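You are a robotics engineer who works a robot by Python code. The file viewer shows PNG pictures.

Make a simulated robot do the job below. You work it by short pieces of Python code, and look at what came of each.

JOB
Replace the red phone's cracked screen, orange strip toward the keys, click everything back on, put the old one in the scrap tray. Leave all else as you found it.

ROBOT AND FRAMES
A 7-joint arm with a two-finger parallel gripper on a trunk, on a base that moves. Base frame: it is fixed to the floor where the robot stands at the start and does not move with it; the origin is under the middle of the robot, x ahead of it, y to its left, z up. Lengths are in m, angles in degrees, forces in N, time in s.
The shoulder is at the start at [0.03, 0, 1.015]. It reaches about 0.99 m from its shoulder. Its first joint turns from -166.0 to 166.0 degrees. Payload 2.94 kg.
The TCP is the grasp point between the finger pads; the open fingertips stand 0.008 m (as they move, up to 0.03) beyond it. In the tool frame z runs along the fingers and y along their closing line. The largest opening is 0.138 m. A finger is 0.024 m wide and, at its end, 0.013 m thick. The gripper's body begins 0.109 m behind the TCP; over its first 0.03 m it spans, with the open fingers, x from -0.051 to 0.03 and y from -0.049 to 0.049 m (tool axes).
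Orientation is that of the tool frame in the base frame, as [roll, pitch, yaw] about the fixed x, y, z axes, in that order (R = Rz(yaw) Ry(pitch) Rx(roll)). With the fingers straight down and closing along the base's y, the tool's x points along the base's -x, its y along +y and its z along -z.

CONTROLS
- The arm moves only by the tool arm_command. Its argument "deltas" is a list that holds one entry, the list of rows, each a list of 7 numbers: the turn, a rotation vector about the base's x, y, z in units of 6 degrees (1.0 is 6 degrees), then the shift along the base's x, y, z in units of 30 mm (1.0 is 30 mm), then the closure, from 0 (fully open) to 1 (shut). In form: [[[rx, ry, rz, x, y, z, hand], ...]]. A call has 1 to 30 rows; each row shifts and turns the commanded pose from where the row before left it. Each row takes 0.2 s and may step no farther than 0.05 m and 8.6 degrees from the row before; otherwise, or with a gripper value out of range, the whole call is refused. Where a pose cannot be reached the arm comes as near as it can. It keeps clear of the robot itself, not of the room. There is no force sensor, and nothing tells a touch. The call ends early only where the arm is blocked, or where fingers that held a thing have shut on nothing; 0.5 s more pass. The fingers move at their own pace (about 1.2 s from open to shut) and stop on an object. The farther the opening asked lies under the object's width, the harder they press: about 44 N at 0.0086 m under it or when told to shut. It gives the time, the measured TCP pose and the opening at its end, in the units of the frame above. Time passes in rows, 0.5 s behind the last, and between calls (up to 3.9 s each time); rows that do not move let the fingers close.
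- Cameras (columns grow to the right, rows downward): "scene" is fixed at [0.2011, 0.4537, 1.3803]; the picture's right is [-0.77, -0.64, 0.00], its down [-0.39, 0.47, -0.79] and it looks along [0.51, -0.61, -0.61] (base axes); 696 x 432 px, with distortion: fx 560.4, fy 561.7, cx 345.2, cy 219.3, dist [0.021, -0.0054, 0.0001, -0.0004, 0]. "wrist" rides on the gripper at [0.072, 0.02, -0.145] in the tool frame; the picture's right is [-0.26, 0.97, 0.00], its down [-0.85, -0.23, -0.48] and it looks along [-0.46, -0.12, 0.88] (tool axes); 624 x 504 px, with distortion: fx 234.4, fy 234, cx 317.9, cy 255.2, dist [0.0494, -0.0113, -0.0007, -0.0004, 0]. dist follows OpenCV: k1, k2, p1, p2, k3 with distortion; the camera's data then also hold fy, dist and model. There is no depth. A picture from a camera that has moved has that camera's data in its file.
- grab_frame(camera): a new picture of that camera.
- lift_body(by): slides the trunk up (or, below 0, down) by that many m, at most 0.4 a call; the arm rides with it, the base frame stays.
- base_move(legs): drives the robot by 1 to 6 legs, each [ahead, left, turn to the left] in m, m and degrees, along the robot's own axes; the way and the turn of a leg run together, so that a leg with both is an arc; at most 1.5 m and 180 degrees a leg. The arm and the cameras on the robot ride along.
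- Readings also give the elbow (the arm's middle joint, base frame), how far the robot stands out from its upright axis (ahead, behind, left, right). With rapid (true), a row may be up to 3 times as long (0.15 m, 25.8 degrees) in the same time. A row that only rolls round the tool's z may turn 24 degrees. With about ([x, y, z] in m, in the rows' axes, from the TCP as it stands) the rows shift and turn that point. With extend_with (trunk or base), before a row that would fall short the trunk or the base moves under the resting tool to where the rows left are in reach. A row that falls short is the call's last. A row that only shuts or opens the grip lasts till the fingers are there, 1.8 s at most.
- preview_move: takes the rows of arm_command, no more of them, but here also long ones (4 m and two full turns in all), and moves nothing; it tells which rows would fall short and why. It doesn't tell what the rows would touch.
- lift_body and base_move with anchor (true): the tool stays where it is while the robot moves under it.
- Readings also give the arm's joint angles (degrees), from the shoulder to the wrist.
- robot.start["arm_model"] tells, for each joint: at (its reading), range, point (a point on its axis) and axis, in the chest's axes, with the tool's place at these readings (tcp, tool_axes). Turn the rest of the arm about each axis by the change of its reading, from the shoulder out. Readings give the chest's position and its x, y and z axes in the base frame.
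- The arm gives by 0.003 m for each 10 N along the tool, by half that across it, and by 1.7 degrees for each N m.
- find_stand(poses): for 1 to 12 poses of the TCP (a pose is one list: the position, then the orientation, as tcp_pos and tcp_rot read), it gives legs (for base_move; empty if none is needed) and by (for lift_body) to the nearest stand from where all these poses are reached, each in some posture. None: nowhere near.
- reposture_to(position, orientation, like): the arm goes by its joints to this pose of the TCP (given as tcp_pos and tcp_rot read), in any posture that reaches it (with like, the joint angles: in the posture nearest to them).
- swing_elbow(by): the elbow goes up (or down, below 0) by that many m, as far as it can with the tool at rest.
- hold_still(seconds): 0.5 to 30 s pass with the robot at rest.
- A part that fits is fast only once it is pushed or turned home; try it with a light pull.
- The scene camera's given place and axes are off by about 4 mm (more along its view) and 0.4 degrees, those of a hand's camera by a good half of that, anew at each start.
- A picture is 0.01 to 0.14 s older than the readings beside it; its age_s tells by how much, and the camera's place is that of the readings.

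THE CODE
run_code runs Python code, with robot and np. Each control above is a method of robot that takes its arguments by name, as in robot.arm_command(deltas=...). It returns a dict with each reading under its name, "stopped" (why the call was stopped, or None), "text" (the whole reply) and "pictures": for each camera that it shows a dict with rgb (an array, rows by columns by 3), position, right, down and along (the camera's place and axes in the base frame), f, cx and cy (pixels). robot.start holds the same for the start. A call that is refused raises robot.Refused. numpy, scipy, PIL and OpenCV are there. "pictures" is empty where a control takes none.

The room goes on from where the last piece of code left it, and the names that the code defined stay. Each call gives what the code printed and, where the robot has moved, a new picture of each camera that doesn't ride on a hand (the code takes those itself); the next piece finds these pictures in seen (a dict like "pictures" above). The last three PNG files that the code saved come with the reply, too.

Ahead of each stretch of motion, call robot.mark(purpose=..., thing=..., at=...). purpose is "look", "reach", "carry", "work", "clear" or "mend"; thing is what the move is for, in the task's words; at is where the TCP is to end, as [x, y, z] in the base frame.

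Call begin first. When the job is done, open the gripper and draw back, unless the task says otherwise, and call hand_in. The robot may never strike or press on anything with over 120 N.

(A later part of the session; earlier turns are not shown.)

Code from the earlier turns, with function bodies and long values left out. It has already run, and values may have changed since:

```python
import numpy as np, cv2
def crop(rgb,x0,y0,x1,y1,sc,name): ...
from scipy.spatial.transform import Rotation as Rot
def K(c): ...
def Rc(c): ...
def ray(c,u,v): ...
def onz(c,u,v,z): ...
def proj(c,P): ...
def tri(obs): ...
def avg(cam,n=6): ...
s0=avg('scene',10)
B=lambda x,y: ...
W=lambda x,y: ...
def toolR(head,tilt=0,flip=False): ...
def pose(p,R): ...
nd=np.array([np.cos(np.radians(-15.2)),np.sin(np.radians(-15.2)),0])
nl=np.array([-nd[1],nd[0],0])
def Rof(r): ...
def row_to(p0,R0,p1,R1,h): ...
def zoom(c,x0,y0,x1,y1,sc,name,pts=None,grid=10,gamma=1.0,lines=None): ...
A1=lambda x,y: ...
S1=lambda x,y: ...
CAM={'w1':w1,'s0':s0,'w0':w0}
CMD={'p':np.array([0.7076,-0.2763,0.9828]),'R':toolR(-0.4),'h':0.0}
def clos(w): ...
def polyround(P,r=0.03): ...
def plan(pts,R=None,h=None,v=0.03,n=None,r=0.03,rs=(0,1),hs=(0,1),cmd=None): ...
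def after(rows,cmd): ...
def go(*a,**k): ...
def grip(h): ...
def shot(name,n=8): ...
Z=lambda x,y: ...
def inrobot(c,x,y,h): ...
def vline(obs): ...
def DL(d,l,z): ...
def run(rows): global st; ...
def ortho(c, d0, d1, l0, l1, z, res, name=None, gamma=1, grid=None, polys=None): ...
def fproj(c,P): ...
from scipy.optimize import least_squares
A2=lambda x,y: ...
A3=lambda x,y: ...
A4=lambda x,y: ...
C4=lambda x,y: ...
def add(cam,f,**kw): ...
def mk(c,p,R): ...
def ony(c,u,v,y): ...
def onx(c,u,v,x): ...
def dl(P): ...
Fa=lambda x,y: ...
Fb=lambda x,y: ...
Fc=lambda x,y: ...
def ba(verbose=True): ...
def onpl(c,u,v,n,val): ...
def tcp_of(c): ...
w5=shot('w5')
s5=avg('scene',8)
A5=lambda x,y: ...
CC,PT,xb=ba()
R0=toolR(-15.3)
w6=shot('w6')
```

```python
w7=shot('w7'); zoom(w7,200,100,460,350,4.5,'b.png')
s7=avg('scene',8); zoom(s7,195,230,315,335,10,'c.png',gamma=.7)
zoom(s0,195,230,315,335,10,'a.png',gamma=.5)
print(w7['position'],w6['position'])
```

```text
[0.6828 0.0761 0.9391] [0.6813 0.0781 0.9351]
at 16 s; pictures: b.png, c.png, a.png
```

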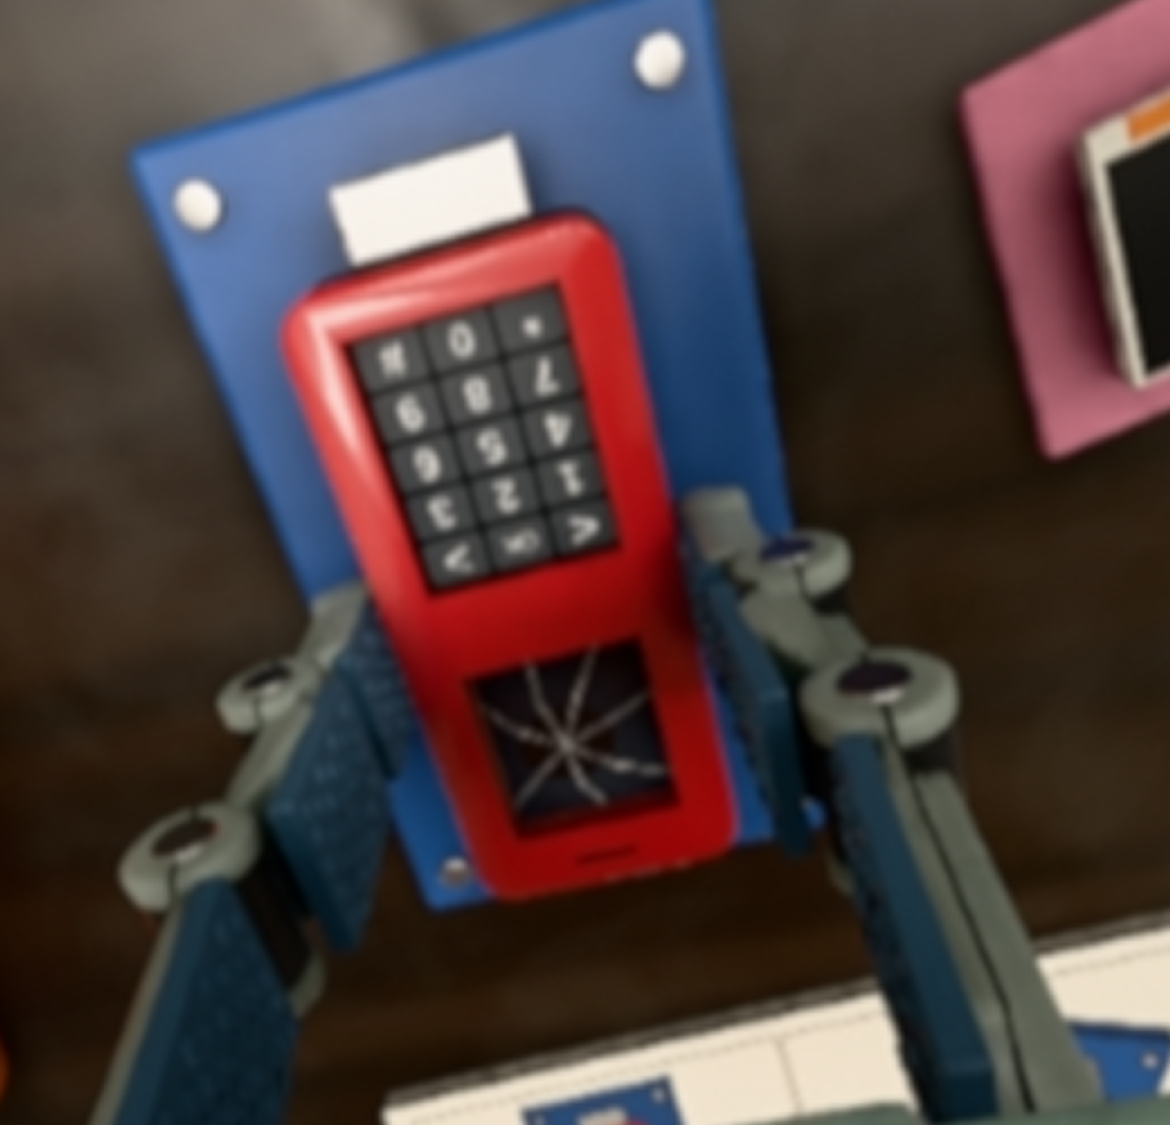

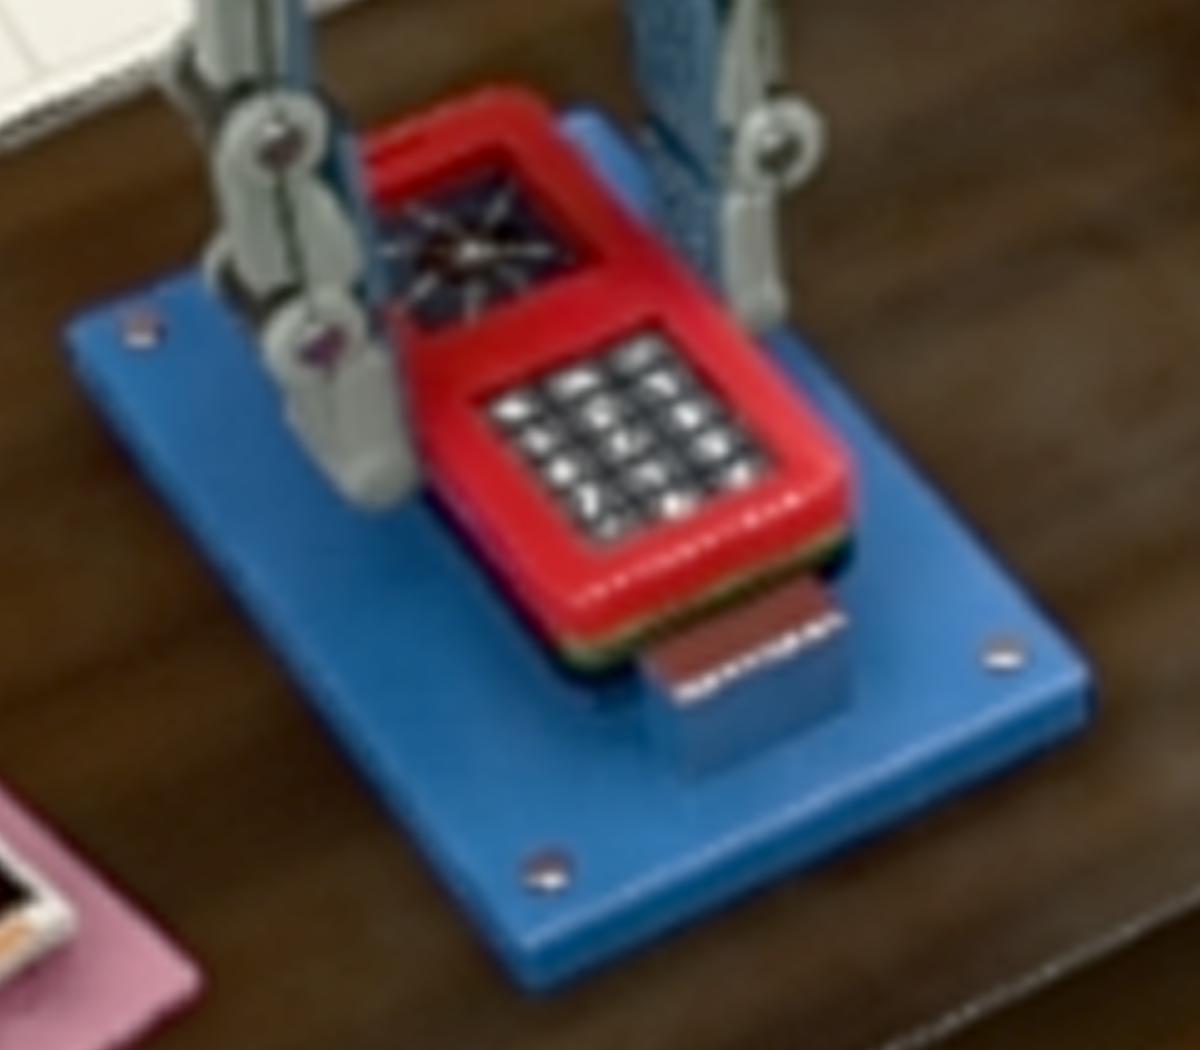

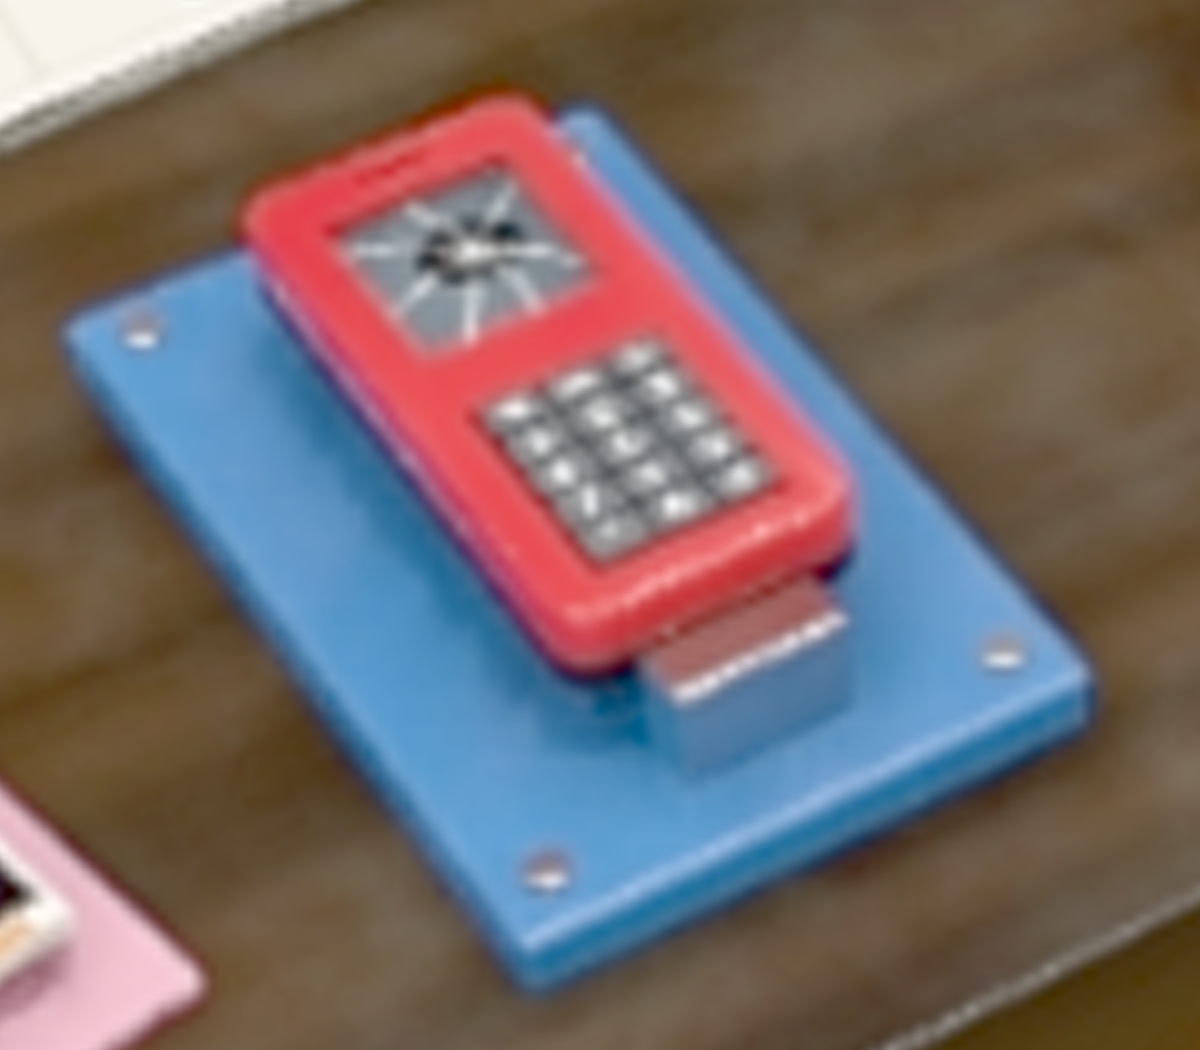

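```python
TOOL=CC['tool']; SC=CC['s0']; REF=CC['w5']
def cam_from(c,p,R): return mk(c,p+R.apply(TOOL['position']),R.as_matrix()@Rc(TOOL))
def scn(c): return mk(c,SC['position'],Rc(SC))
LM=[(k,REF,onz(REF,*uv,z),h) for k,uv,z,h in [('scrNR',A5(207,211),.7393,.007),('scrNL',A5(671,67),.7393,.007),('plNR',A5(137,160),.738,.006),('plNL',(359,95),.738,.006),('blkR',A5(338,200),.7576,.005),('blkL',A5(524,143),.7576,.005),('pkNR',A5(972,100),.7297,.007),('pkFR',A5(1060,471),.7297,.007),('pkNL',(503.5,78),.7297,.007),('cardNL',(544,291),.732,.014),('cardNR',(286.5,346),.731,.012),('plFR',A5(437,915),.738,.007),('k#',A5(402,368),.7700,.004),('k*',A5(543,335),.7700,.004),('k5',A5(500,455),.7700,.012),('k>',A5(467,568),.7700,.004),('k<',A5(594,538),.7700,.004)]]
LM+=[('scrFL',CC['w4'],PT['scrFL'],.007),('scrFR',CC['w4'],PT['scrFR'],.006),('plFL',CC['w4'],onz(CC['w4'],*C4(1026,535),.738),.007)]
def patch(c,P,h,res=.00025):
    d,l,z=P@nd,P@nl,P[2]; n=int(round(h/res)); return ortho(c,d-n*res,d+n*res,l-n*res,l+n*res,z,res).astype(np.float32)
def match(ref,Pr,c,P,h,sr=.003,res=.00025):
    T=patch(ref,Pr,h,res); I=patch(c,P,h+sr,res); m=cv2.matchTemplate(I,T,cv2.TM_CCOEFF_NORMED); i,j=np.unravel_index(m.argmax(),m.shape)
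    if i in(0,m.shape[0]-1) or j in(0,m.shape[1]-1): return None,0
    g=np.array([(m[i+1,j]-m[i-1,j])/2,(m[i,j+1]-m[i,j-1])/2]); xy=(m[i+1,j+1]+m[i-1,j-1]-m[i+1,j-1]-m[i-1,j+1])/4
    H=np.array([[m[i+1,j]+m[i-1,j]-2*m[i,j],xy],[xy,m[i,j+1]+m[i,j-1]-2*m[i,j]]]); o=np.clip(-np.linalg.lstsq(H,g,rcond=None)[0],-1,1)
    c0=(m.shape[0]-1)/2
    return P-(i+o[0]-c0)*res*nd-(j+o[1]-c0)*res*nl,m[i,j]
def locate(name,skip=(),sp=.0012,sr=.12,thr=.88):
    c=CAM[name]; p0,Rr=c['cmd']['p'],c['cmd']['R']; x=np.zeros(6)
    pz=lambda x:(p0+x[:3]*sp,Rot.from_rotvec(np.radians(x[3:]*sr))*Rr)
    for it in range(3):
        cc=cam_from(c,*pz(x)); ob=[]
        for k,ref,P,h in LM:
            if any(k.startswith(s_) for s_ in skip): continue
            u,v=fproj(cc,P)[0]
            if not(10<u<614 and 10<v<494): continue
            Q,sc=match(ref,P,cc,P,h)
            if sc>thr: ob.append((k,P,fproj(cc,Q)[0]))
        f=lambda x:np.r_[x,((fproj(cam_from(c,*pz(x)),np.array([o[1] for o in ob]))-[o[2] for o in ob])/.2).ravel()]
        sol=least_squares(f,x,loss='soft_l1',f_scale=1.5); x=sol.x
    p,R=pz(x); CC[name]=cam_from(c,p,R); CC[name]['p']=p; CC[name]['R']=R
    print(name,'TCP',dl(p),'-cmd',dl(p-p0)*1000,'rot-cmd',np.round(x[3:]*sr,2),'n',len(ob),'rms px',round(float(np.sqrt(np.mean(sol.fun[6:]**2))*.2),2),[o[0] for o in ob])
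    return CC[name]
locate('w6');locate('w7',sr=.2)
robot.mark(purpose='carry',thing="red phone's front cover",at=list(DL(.7097,.2331,.82)))
run([[0,0,0,0,0,dz/.03,CMD['h']] for dz in (.002,.004,.007,.009,.006)])
w8=shot('w8'); locate('w8',sr=.2,skip=('k',)); zoom(w8,200,100,460,350,4.5,'b.png')
s8=avg('scene',8); zoom(s8,195,210,315,335,9,'c.png')
```

```text
w6 TCP [0.7088 0.2334 0.7898] -cmd [-0.9  0.3 -0.7] rot-cmd [-0.12 -0.02  0.03] n 17 rms px 0.08 ['scrNR', 'scrNL', 'plNR', 'plNL', 'blkR', 'blkL', 'pkNR', 'pkFR', 'pkNL', 'cardNL', 'cardNR', 'plFR', 'k#', 'k*', 'k5', 'k>', 'k<']
w7 TCP [0.7095 0.2327 0.7933] -cmd [-1.1 -0.9  0.3] rot-cmd [0.05 0.18 0.06] n 17 rms px 0.13 ['scrNR', 'scrNL', 'plNR', 'plNL', 'blkR', 'blkL', 'pkNR', 'pkFR', 'pkNL', 'cardNL', 'cardNR', 'plFR', 'k#', 'k*', 'k5', 'k>', 'k<']
t 17.0 stopped None cmd [0.747  0.0392 0.821 ] meas [0.7444, 0.0415, 0.8215] [179.9, -0.1, 164.6] err mm [-2.6  2.3  0.5] [-0.07  0.12  0.  ] open 0.0518 q [-19.7, 11.6, -33.0, 136.2, 11.3, 34.7, -7.2] chest [0.4016, 0.1041, 1.0153]
Traceback (most recent call last):
  File "code23", line 35, in <module>
    w8=shot('w8'); locate('w8',sr=.2,skip=('k',)); zoom(w8,200,100,460,350,4.5,'b.png')
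                   ~~~~~~^^^^^^^^^^^^^^^^^^^^^^^^
  File "code23", line 28, in locate
    sol=least_squares(f,x,loss='soft_l1',f_scale=1.5); x=sol.x
  File "code23", line 27, in <lambda>
    f=lambda x:np.r_[x,((fproj(cam_from(c,*pz(x)),np.array([o[1] for o in ob]))-[o[2] for o in ob])/.2).ravel()]
                         ~~~~~^^^^^^^^^^^^^^^^^^^^^^^^^^^^^^^^^^^^^^^^^^^^^^^^^
  File "code14", line 18, in fproj
    X=(np.atleast_2d(P)-c['position'])@Rc(c); x=X[:,0]/X[:,2];y=X[:,1]/X[:,2];k1,k2,p1,p2,k3=c['dist'];r=x*x+y*y;f=1+k1*r+k2*r*r
       ~~~~~~~~~~~~~~~~^~~~~~~~~~~~~~
ValueError: operands could not be broadcast together with shapes (1,0) (3,)
at 17 s; pictures: scene
```

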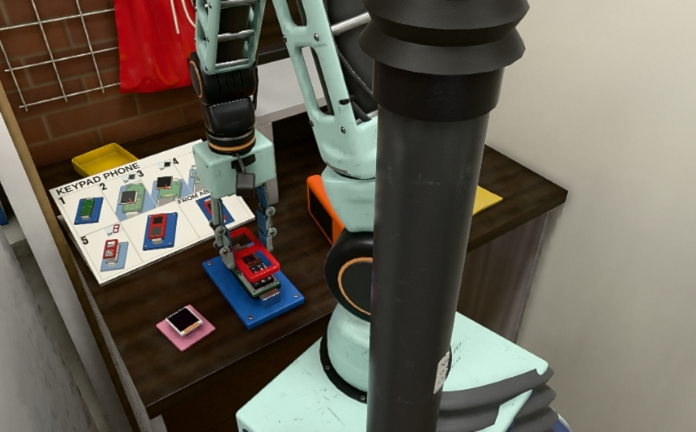

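```python
def locate(name,skip=(),sp=.0015,sr=.12,thr=.88,quiet=True):
    c=CAM[name]; p0,Rr=c['cmd']['p'],c['cmd']['R']; x=np.zeros(6); x[:3]=(c['tcp']-p0)/sp
    pz=lambda x:(p0+x[:3]*sp,Rot.from_rotvec(np.radians(x[3:]*sr))*Rr)
    for it in range(3):
        cc=cam_from(c,*pz(x)); ob=[]
        for k,ref,P,h in LM:
            if any(k.startswith(s_) for s_ in skip): continue
            u,v=fproj(cc,P)[0]
            if not(10<u<614 and 10<v<494): continue
            Q,sc=match(ref,P,cc,P,h,sr=.006 if it==0 else .002)
            if sc>thr: ob.append((k,P,fproj(cc,Q)[0]))
        if len(ob)<3: print('few',ob); break
        f=lambda x:np.r_[x,((fproj(cam_from(c,*pz(x)),np.array([o[1] for o in ob]))-[o[2] for o in ob])/.2).ravel()]
        sol=least_squares(f,x,loss='soft_l1',f_scale=1.5); x=sol.x; rms=np.sqrt(np.mean(sol.fun[6:]**2))*.2
    p,R=pz(x); CC[name]=cam_from(c,p,R); CC[name]['p']=p; CC[name]['R']=R
    print(name,'TCP',dl(p),'-cmd',dl(p-p0)*1000,'rot-cmd',np.round(x[3:]*sr,2),'n',len(ob),'rms px',round(float(rms),2) if len(ob)>2 else None,'' if quiet else [o[0] for o in ob])
    return CC[name]
locate('w8',sr=.2,skip=('k',),sp=.003); zoom(w8,200,80,460,330,4.5,'b.png')
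s8=avg('scene',8); zoom(s8,195,210,315,335,9,'c.png')
```

```text
w8 TCP [0.7076 0.2331 0.8207] -cmd [-3.  -0.6 -0.3] rot-cmd [-0.06  0.11  0.02] n 12 rms px 0.14
at 17 s; pictures: b.png, c.png
```

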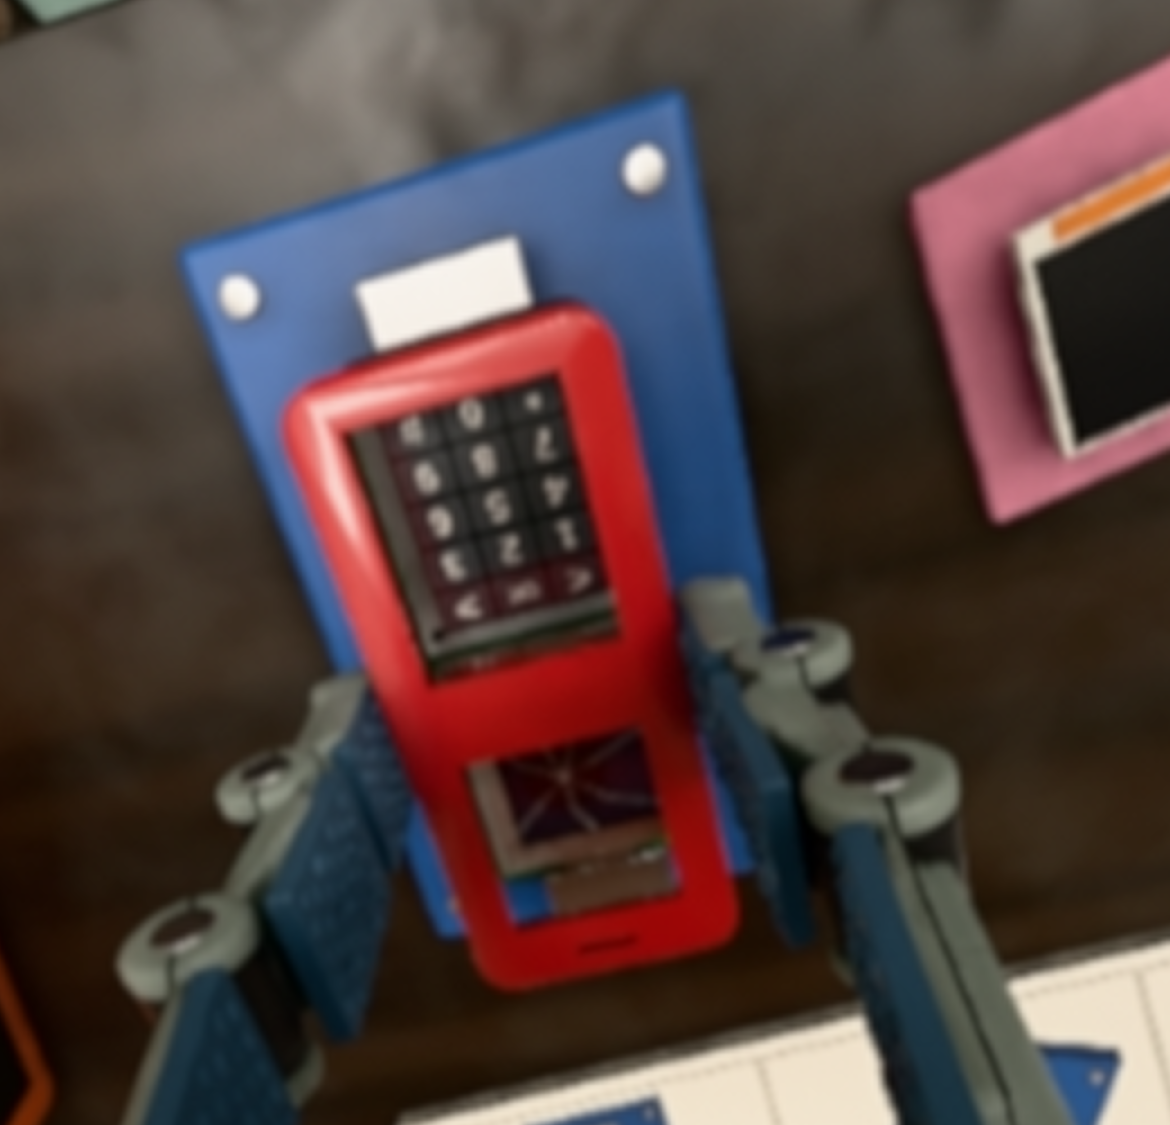

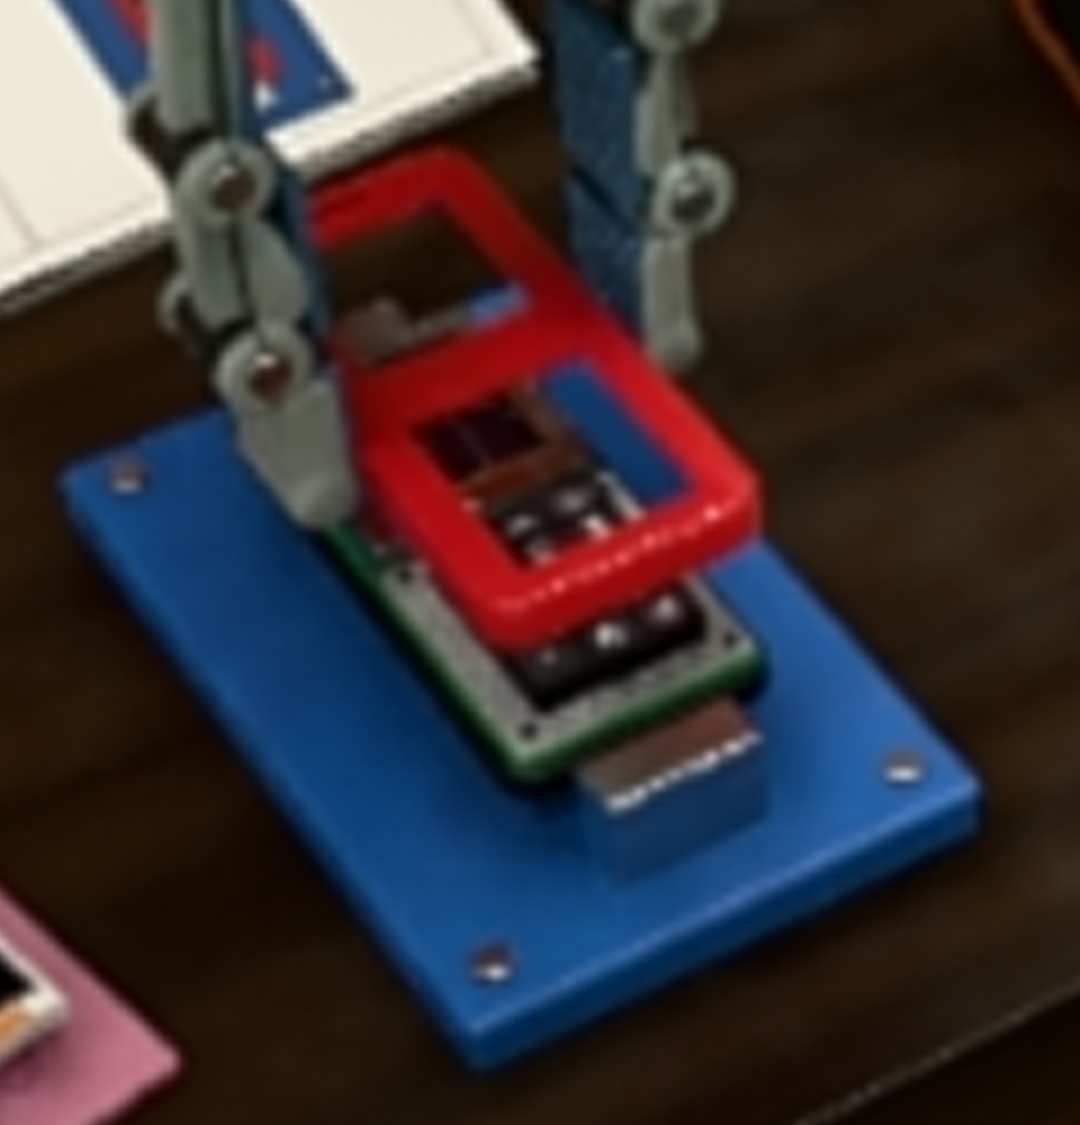

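```python
CMD['p']=CMD['p']+DL(-.0024,-.0007,0); CMD['R']=Rot.from_rotvec(np.radians([-.03,.1,.02]))*CMD['R']
Rcov=toolR(-15.3+60); Pcov=DL(.784,.370,.7595)
robot.mark(purpose='carry',thing="red phone's front cover",at=list(Pcov))
run(plan([DL(.784,.370,.815),Pcov+[0,0,.005]],R=Rcov,n=15,r=.04,rs=(0,.9))+[[0,0,0,0,0,dz/.03,CMD['h']] for dz in (-.002,-.002,-.001)])
w9=shot('w9'); locate('w9',skip=('k',),quiet=False); crop(w9['rgb'],0,0,624,504,2,'a.png')
s9=avg('scene',8); zoom(s9,120,220,315,355,7,'c.png',gamma=.7)
```

```text
t 20.8 stopped None cmd [0.8536 0.1515 0.7595] meas [0.8538, 0.1523, 0.7602] [-179.9, 0.0, -135.5] err mm [0.2 0.8 0.7] [-0.07 -0.07 -0.2 ] open 0.0518 q [-16.3, 30.4, -11.1, 118.0, 10.4, 32.4, -47.1] chest [0.4015, 0.104, 1.0154]
w9 TCP [0.785  0.3675 0.76  ] -cmd [ 1.  -2.5  0.5] rot-cmd [ 0.09 -0.07 -0.11] n 4 rms px 0.39 ['pkFR', 'pkNL', 'cardNL', 'plFL']
at 21 s; pictures: scene, a.png, c.png
```

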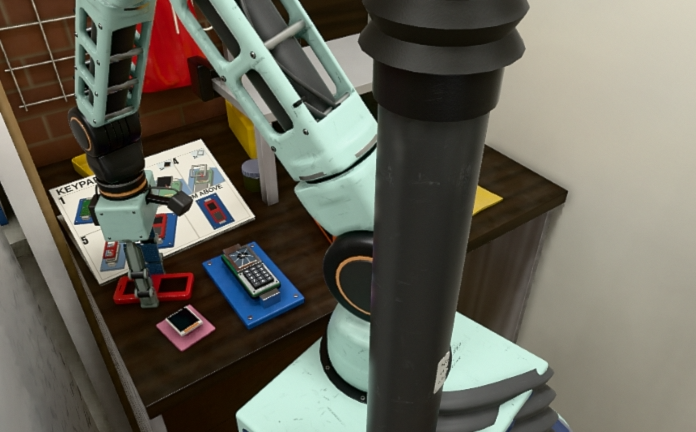

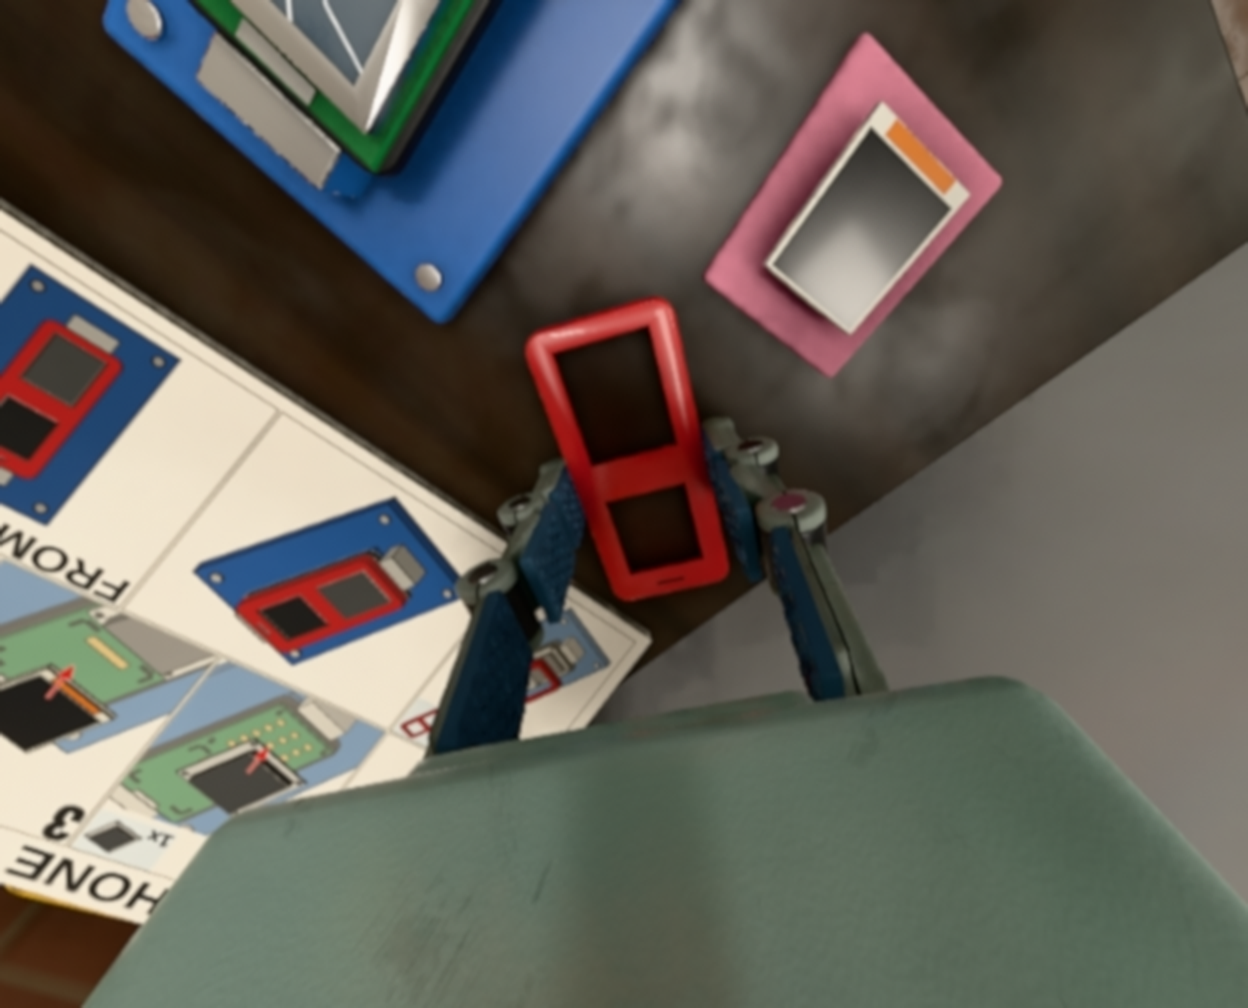

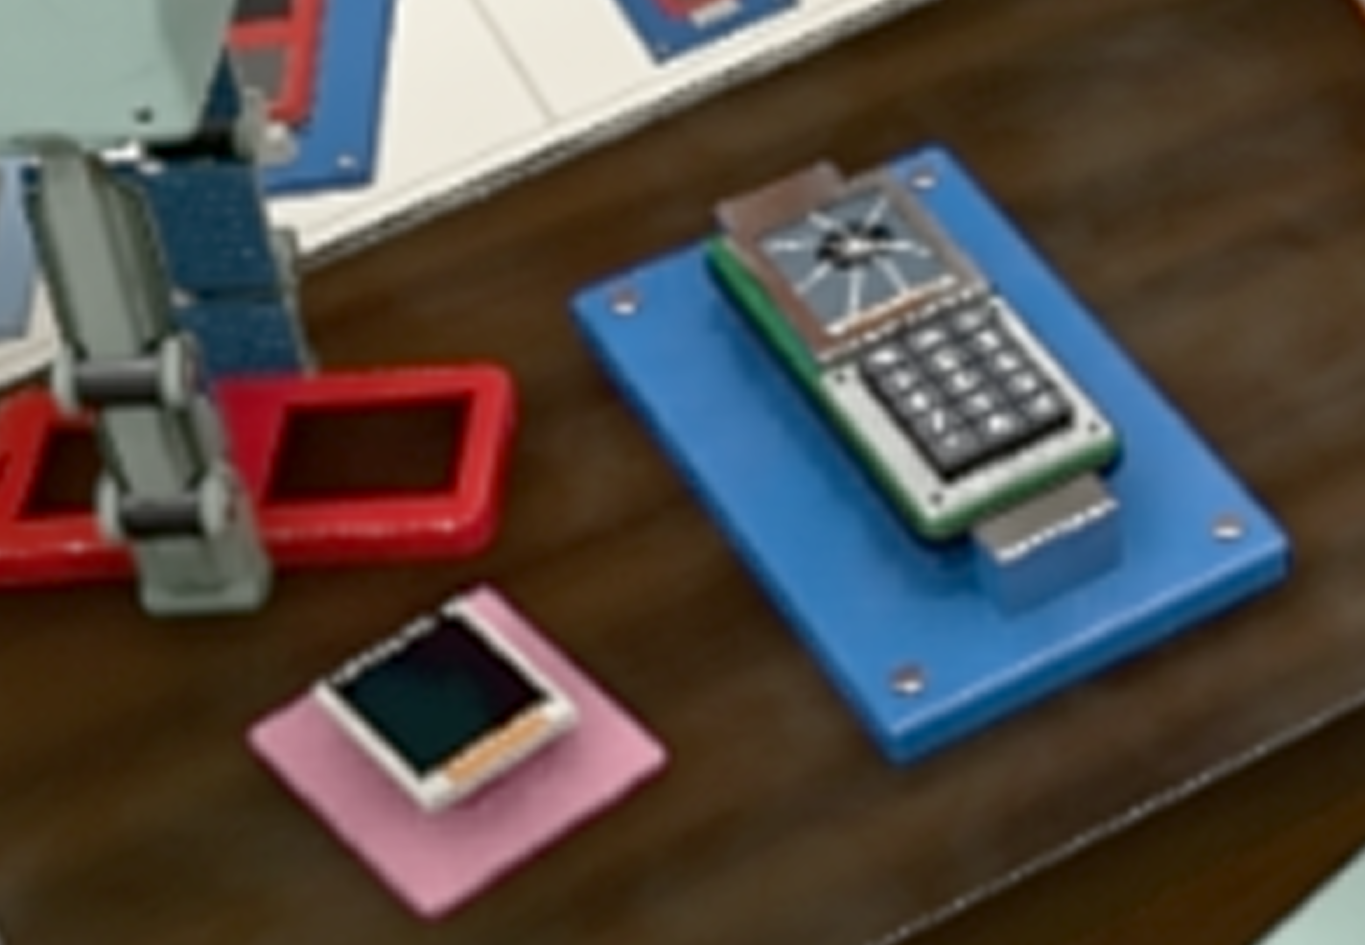

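```python
zoom(w9,40,0,270,175,5.5,'a.png',gamma=.7)
zoom(w9,340,5,515,200,5.5,'b.png',gamma=.8)
zoom(s9,212,235,292,305,15,'c.png',gamma=.7)
```

```text
at 21 s; pictures: a.png, b.png, c.png
```

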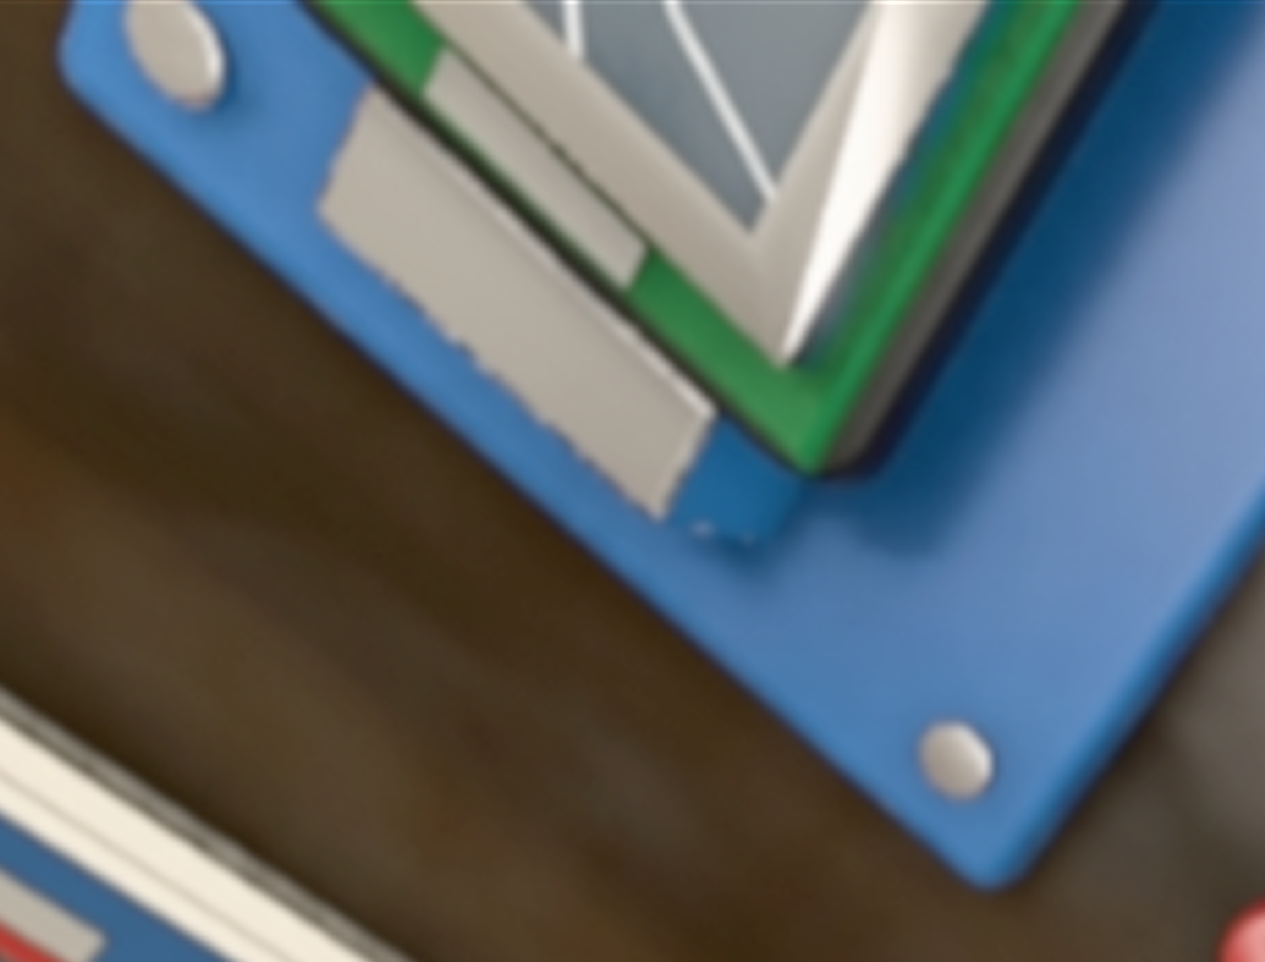

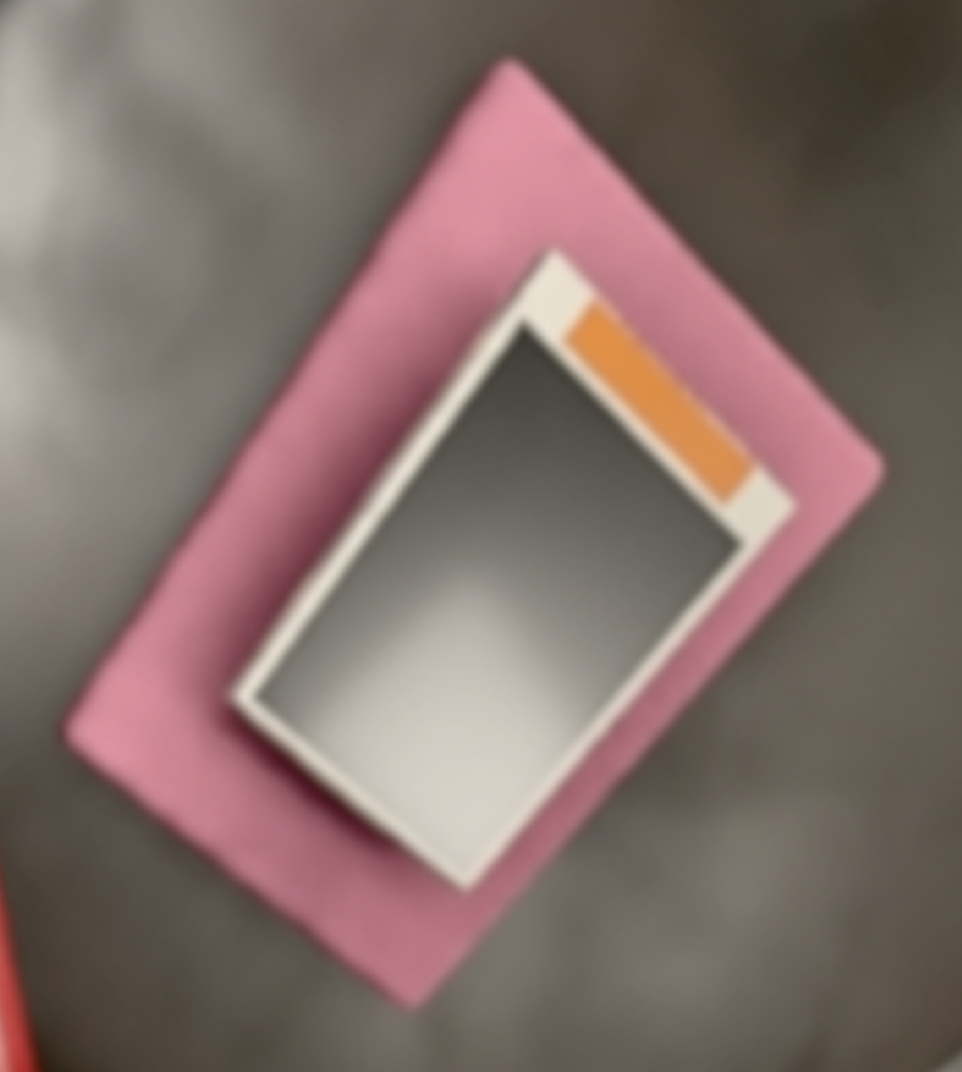

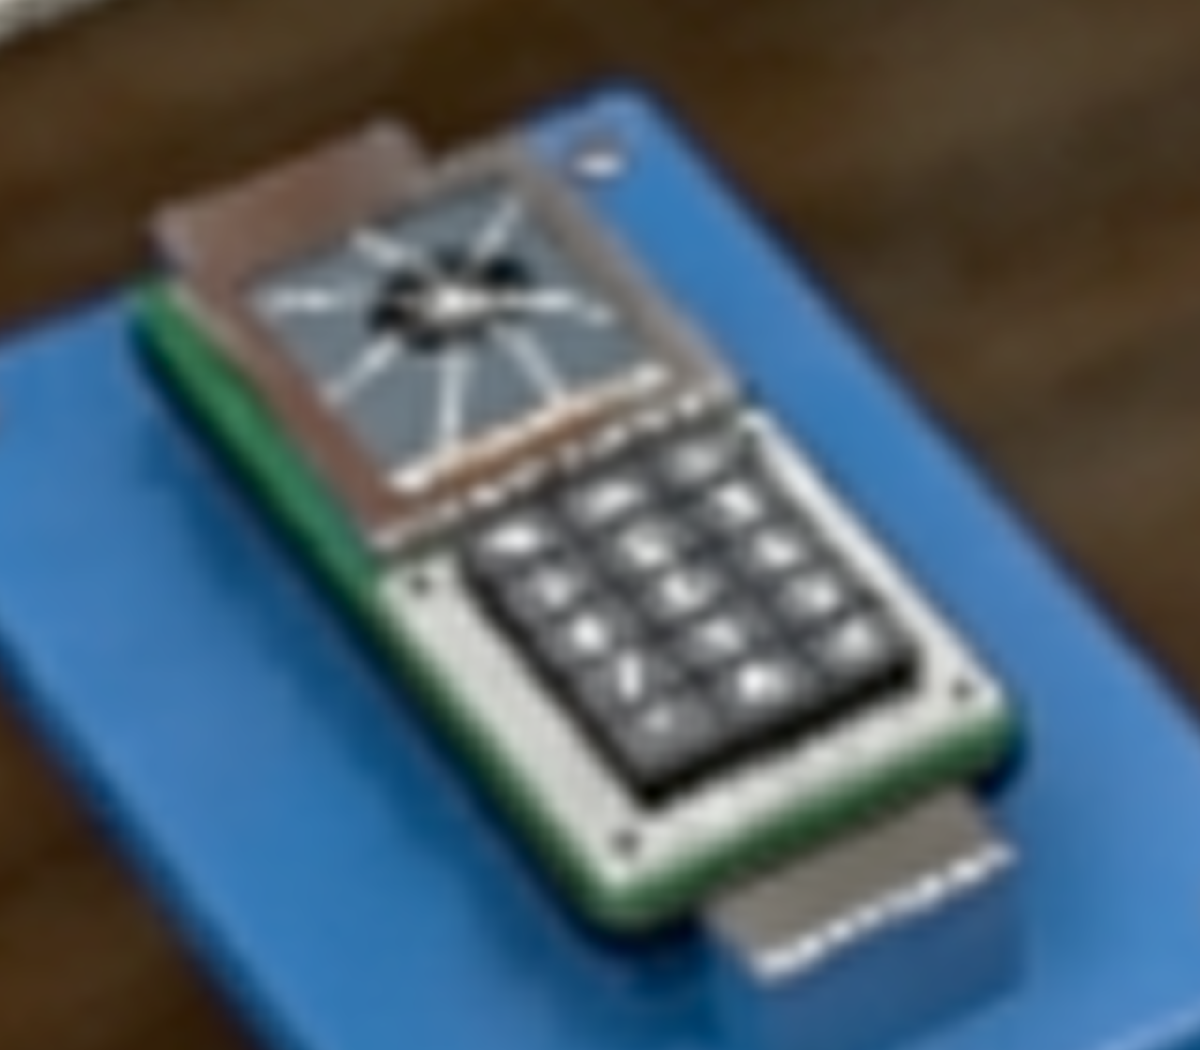

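```python
A9=lambda x,y:(40+x/5.5,y/5.5); B9=lambda x,y:(340+x/5.5,5+y/5.5)
add('w9',A9,scrFL=(955,761),scrFR=(173,48))
add('w9',B9,nNR=(524,317),nNL=(745,545),nFR=(255,695),pkNR=(508,50),pkNL=(890,467),pkFR=(60,735),pkFL=(413,1012))
add('w9',lambda x,y:(x/2,y/2),cardNL=(653,637))
from scipy.ndimage import map_coordinates
def edge(c,a,b,hw=3,ch=None,n=25,trim=.12,sign=0):
    a=np.array(a,float);b=np.array(b,float);t=(b-a)/np.linalg.norm(b-a);nn=np.array([-t[1],t[0]])
    img=c['rgb'].astype(float)@(np.array([.33,.34,.33]) if ch is None else np.array(ch,float)); out=[]
    s_=np.arange(-hw,hw+.01,.1)
    for f in np.linspace(trim,1-trim,n):
        q=a+(b-a)*f+s_[:,None]*nn; v=map_coordinates(img,[q[:,1],q[:,0]],order=1); g=np.gradient(v)
        g=np.abs(g) if sign==0 else np.clip(g*sign,0,None)
        g=np.convolve(g,np.ones(9)/9,'same'); i=g.argmax(); m=(g>.5*g[i])&(np.abs(s_-s_[i])<2); wt=(g-.5*g[i])*m
        out.append(a+(b-a)*f+nn*(s_@wt/wt.sum()))
    return np.array(out)
def und(c,uv): return cv2.undistortPoints(np.array(uv,float).reshape(-1,1,2),K(c),np.array(c['dist'],float))[:,0]
def quad(c,cor,**k):
    Ls=[]
    for i in range(4):
        e=und(c,edge(c,cor[i],cor[(i+1)%4],**k)); vx,vy,x0,y0=cv2.fitLine((e*234).astype(np.float32),cv2.DIST_HUBER,0,.001,.001).ravel(); Ls.append(np.array([-vy,vx,(vy*x0-vx*y0)/234],float))
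    out=[]
    for i in range(4):
        h=np.cross(Ls[i-1],Ls[i]);h/=h[2]; out.append(fproj(c,c['position']+Rc(c)@h)[0])
    return np.array(out)
NS=['nNR','nNL','nFL','nFR']
for k in('w3','w4','w5'):
    q=quad(CC[k],fproj(CC[k],np.array([PT[n] for n in NS])),hw=2.5,sign=-1)
    print(k,q-fproj(CC[k],np.array([PT[n] for n in NS])))
    add(k,lambda x,y:(x,y),**dict(zip(NS,q)))
C2,P2,xb=ba()
for k in P2: print(k,dl(P2[k]),dl(P2[k]-PT[k])*1000)
for k in('w3','w4','w5','w9'):
    p,R=tcp_of(C2[k]); print(k,dl(p))
for z in(.726,.728,.730,.732):
    print(z,[np.round(np.mean([onz(C2[k],*uv,z)@nl for uv in edge(C2[k],a,b,hw=4)]),4) for k,a,b in [('w9',(415,262.5),(623,120.5)),('w5',(622,22),(553,292)),('w3',(523,54),(496,270)),('w2',(575,2),(533,190))]])
```

```text
w3 [[ 0.1579  0.1923]
 [-0.1646  0.4434]
 [-0.0844  0.1815]
 [-0.2305 -0.5141]]
w4 [[-0.1227 -0.1713]
 [ 0.355  -0.7157]
 [ 0.861  -0.1008]
 [-0.3193 -0.3926]]
w5 [[-0.5258 -0.0989]
 [ 0.7123 -0.8206]
 [ 1.0071  0.2987]
 [-0.8506 -0.0888]]
rms 1.0189346407655713 finger rms 1.7876203853337085 scene [ 0.4492  0.52    0.5889 -1.0403 -0.4453 -0.0721] mount [-1.9258  1.0777 -1.0274] [-0.0657 -0.0136  0.0016] 
finger [0.0113 0.0333 0.0731 0.0119 0.0131 0.0349 0.0119 0.0139 0.0746 0.0082
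 0.0228 0.0267]
w0 [ 0.3852 -0.3935  0.3359 -0.5643 -0.6326 -0.3202]
w1 [ 0.1811 -1.3372  0.2003 -0.745   0.7687 -0.3148]
w2 [ 1.0149  0.9413 -0.0768  0.8229 -1.0333 -0.714 ]
w3 [ 0.1158  1.0414 -0.452   0.3468  0.435   0.8802]
w4 [ 0.0594  0.1446 -1.4069 -0.2092  0.4506  0.0133]
w5 [-1.4927  1.1092  1.731   0.4087 -0.4719  0.3951]
w9 [-0.375  -1.8139 -0.0519  0.1852 -0.6119 -1.3473]
scrNR [0.6352 0.1936 0.739 ] [ 0.1  0.4 -0.4]
scrNL [0.6352 0.2738 0.739 ] [ 0.   0.4 -0.4]
scrFL [0.7838 0.2737 0.7381] [ 0.4  0.7 -0.6]
kNR [0.6579 0.2167 0.7699] [ 0.1  0.4 -0.4]
kNL [0.6582 0.251  0.7693] [ 0.   0.4 -0.4]
kFL [0.7014 0.2502 0.7704] [ 0.1  0.5 -0.4]
kFR [0.7012 0.2166 0.7704] [ 0.1  0.4 -0.4]
sNR [0.718  0.2177 0.7691] [ 0.1  0.4 -0.4]
sNL [0.718  0.2498 0.7694] [ 0.1  0.5 -0.4]
sFL [0.7546 0.2495 0.7689] [ 0.1  0.5 -0.3]
sFR [0.755  0.2175 0.7685] [ 0.2  0.5 -0.4]
crack [0.7396 0.2309 0.7663] [ 0.1  0.5 -0.4]
scrFR [0.7837 0.1934 0.738 ] [ 0.8  0.5 -0.7]
blkR [0.6387 0.2188 0.7569] [ 0.1  0.4 -0.4]
blkL [0.6388 0.2486 0.7574] [ 0.   0.4 -0.4]
pkNR [0.6537 0.3233 0.7282] [-0.1  0.4 -0.1]
pkFR [0.7232 0.3357 0.7297] [-0.3  0.4 -0.1]
pkNL [0.6427 0.3823 0.7286] [ 0.3  0.9 -1.1]
pkFL [0.7116 0.3949 0.7293] [-0.1  0.2 -0.5]
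nNR [0.6695 0.3399 0.7447] [-0.1  0.3 -0.2]
nNL [0.6637 0.3718 0.7441] [-0.4  0.6  0.1]
nFL [0.6998 0.3785 0.7435] [ 0.1  0.8 -0.1]
nFR [0.7057 0.3471 0.7436] [ 0.2  0.6 -1.6]
clA [ 0.636  -0.2815  0.7298] [ 0.3 -0.1 -0.2]
clB [ 0.6043 -0.021   0.7287] [ 0.2  0.1 -0.3]
clC [0.8676 0.0089 0.732 ] [ 0.5  0.2 -0.4]
clD [ 0.9012 -0.2527  0.7285] [ 0.6 -0.  -0.2]
cardNL [0.8455 0.4381 0.7321] [-0.4  0.5 -0.5]
cardFL [1.0418 0.4486 0.8118] [ 0.2  0.9 -0.1]
cardNR [0.8631 0.1477 0.7292] [ 0.4  0.4 -0.4]
w3 [0.665  0.2094 0.9211]
w4 [0.7046 0.23   0.8344]
w5 [0.7079 0.2324 0.7919]
w9 [0.7847 0.3685 0.7587]
0.726 [np.float64(0.4535), np.float64(0.4534), np.float64(0.4541), np.float64(0.4526)]
0.728 [np.float64(0.452), np.float64(0.4514), np.float64(0.4528), np.float64(0.4505)]
0.73 [np.float64(0.4504), np.float64(0.4495), np.float64(0.4515), np.float64(0.4485)]
0.732 [np.float64(0.4489), np.float64(0.4476), np.float64(0.4501), np.float64(0.4464)]
at 21 s; pictures: none, as the robot has not moved
```

```python
robot.mark(purpose='clear',thing="red phone's front cover",at=list(Pcov+[0,0,.05]))
run([[0,0,0,0,0,0,clos(w_)] for w_ in (.053,.064)])
COVCMD=dict(CMD)
w10=shot('w10')
robot.mark(purpose='reach',thing="screen's metal frame",at=list(DL(.733,.233,.793)))
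go([Pcov+[0,0,.07],DL(.733,.233,.83),DL(.733,.233,.812)],R=R0,h=clos(.056),n=17,r=.035,rs=(.15,.95),hs=(.4,.6))
w11=shot('w11'); locate('w11')
a=np.hstack([w9['rgb'][135:315,245:385],w10['rgb'][135:315,245:385]]); crop(a,0,0,280,180,5,'b.png')
zoom(w11,255,140,385,280,8,'a.png',gamma=.7)
ortho(CC['w11'],.69,.785,.195,.27,.7675,.0001,'c.png',grid=.01,gamma=.7);
```

```text
t 21.6 stopped None cmd [0.8536 0.1515 0.7595] meas [0.8546, 0.1523, 0.7584] [180.0, 0.0, -135.5] err mm [ 1.   0.8 -1.1] [-0.  -0.  -0.2] open 0.0642 q [-16.2, 30.5, -11.0, 117.9, 10.4, 32.4, -47.2] chest [0.4017, 0.1041, 1.0153]
t 25.3 stopped None cmd [0.7684 0.0327 0.812 ] meas [0.768, 0.0332, 0.8129] [-179.9, 0.1, 165.0] err mm [-0.4  0.5  0.9] [-0.12 -0.07  0.3 ] open 0.0556 q [-16.6, 16.1, -30.6, 132.3, 14.3, 34.5, -10.3] chest [0.4017, 0.1041, 1.0156]
w11 TCP [0.7324 0.232  0.8123] -cmd [-0.6 -1.   0.3] rot-cmd [-0.08  0.24  0.24] n 18 rms px 0.23
at 25 s; pictures: scene, b.png, a.png, c.png
```

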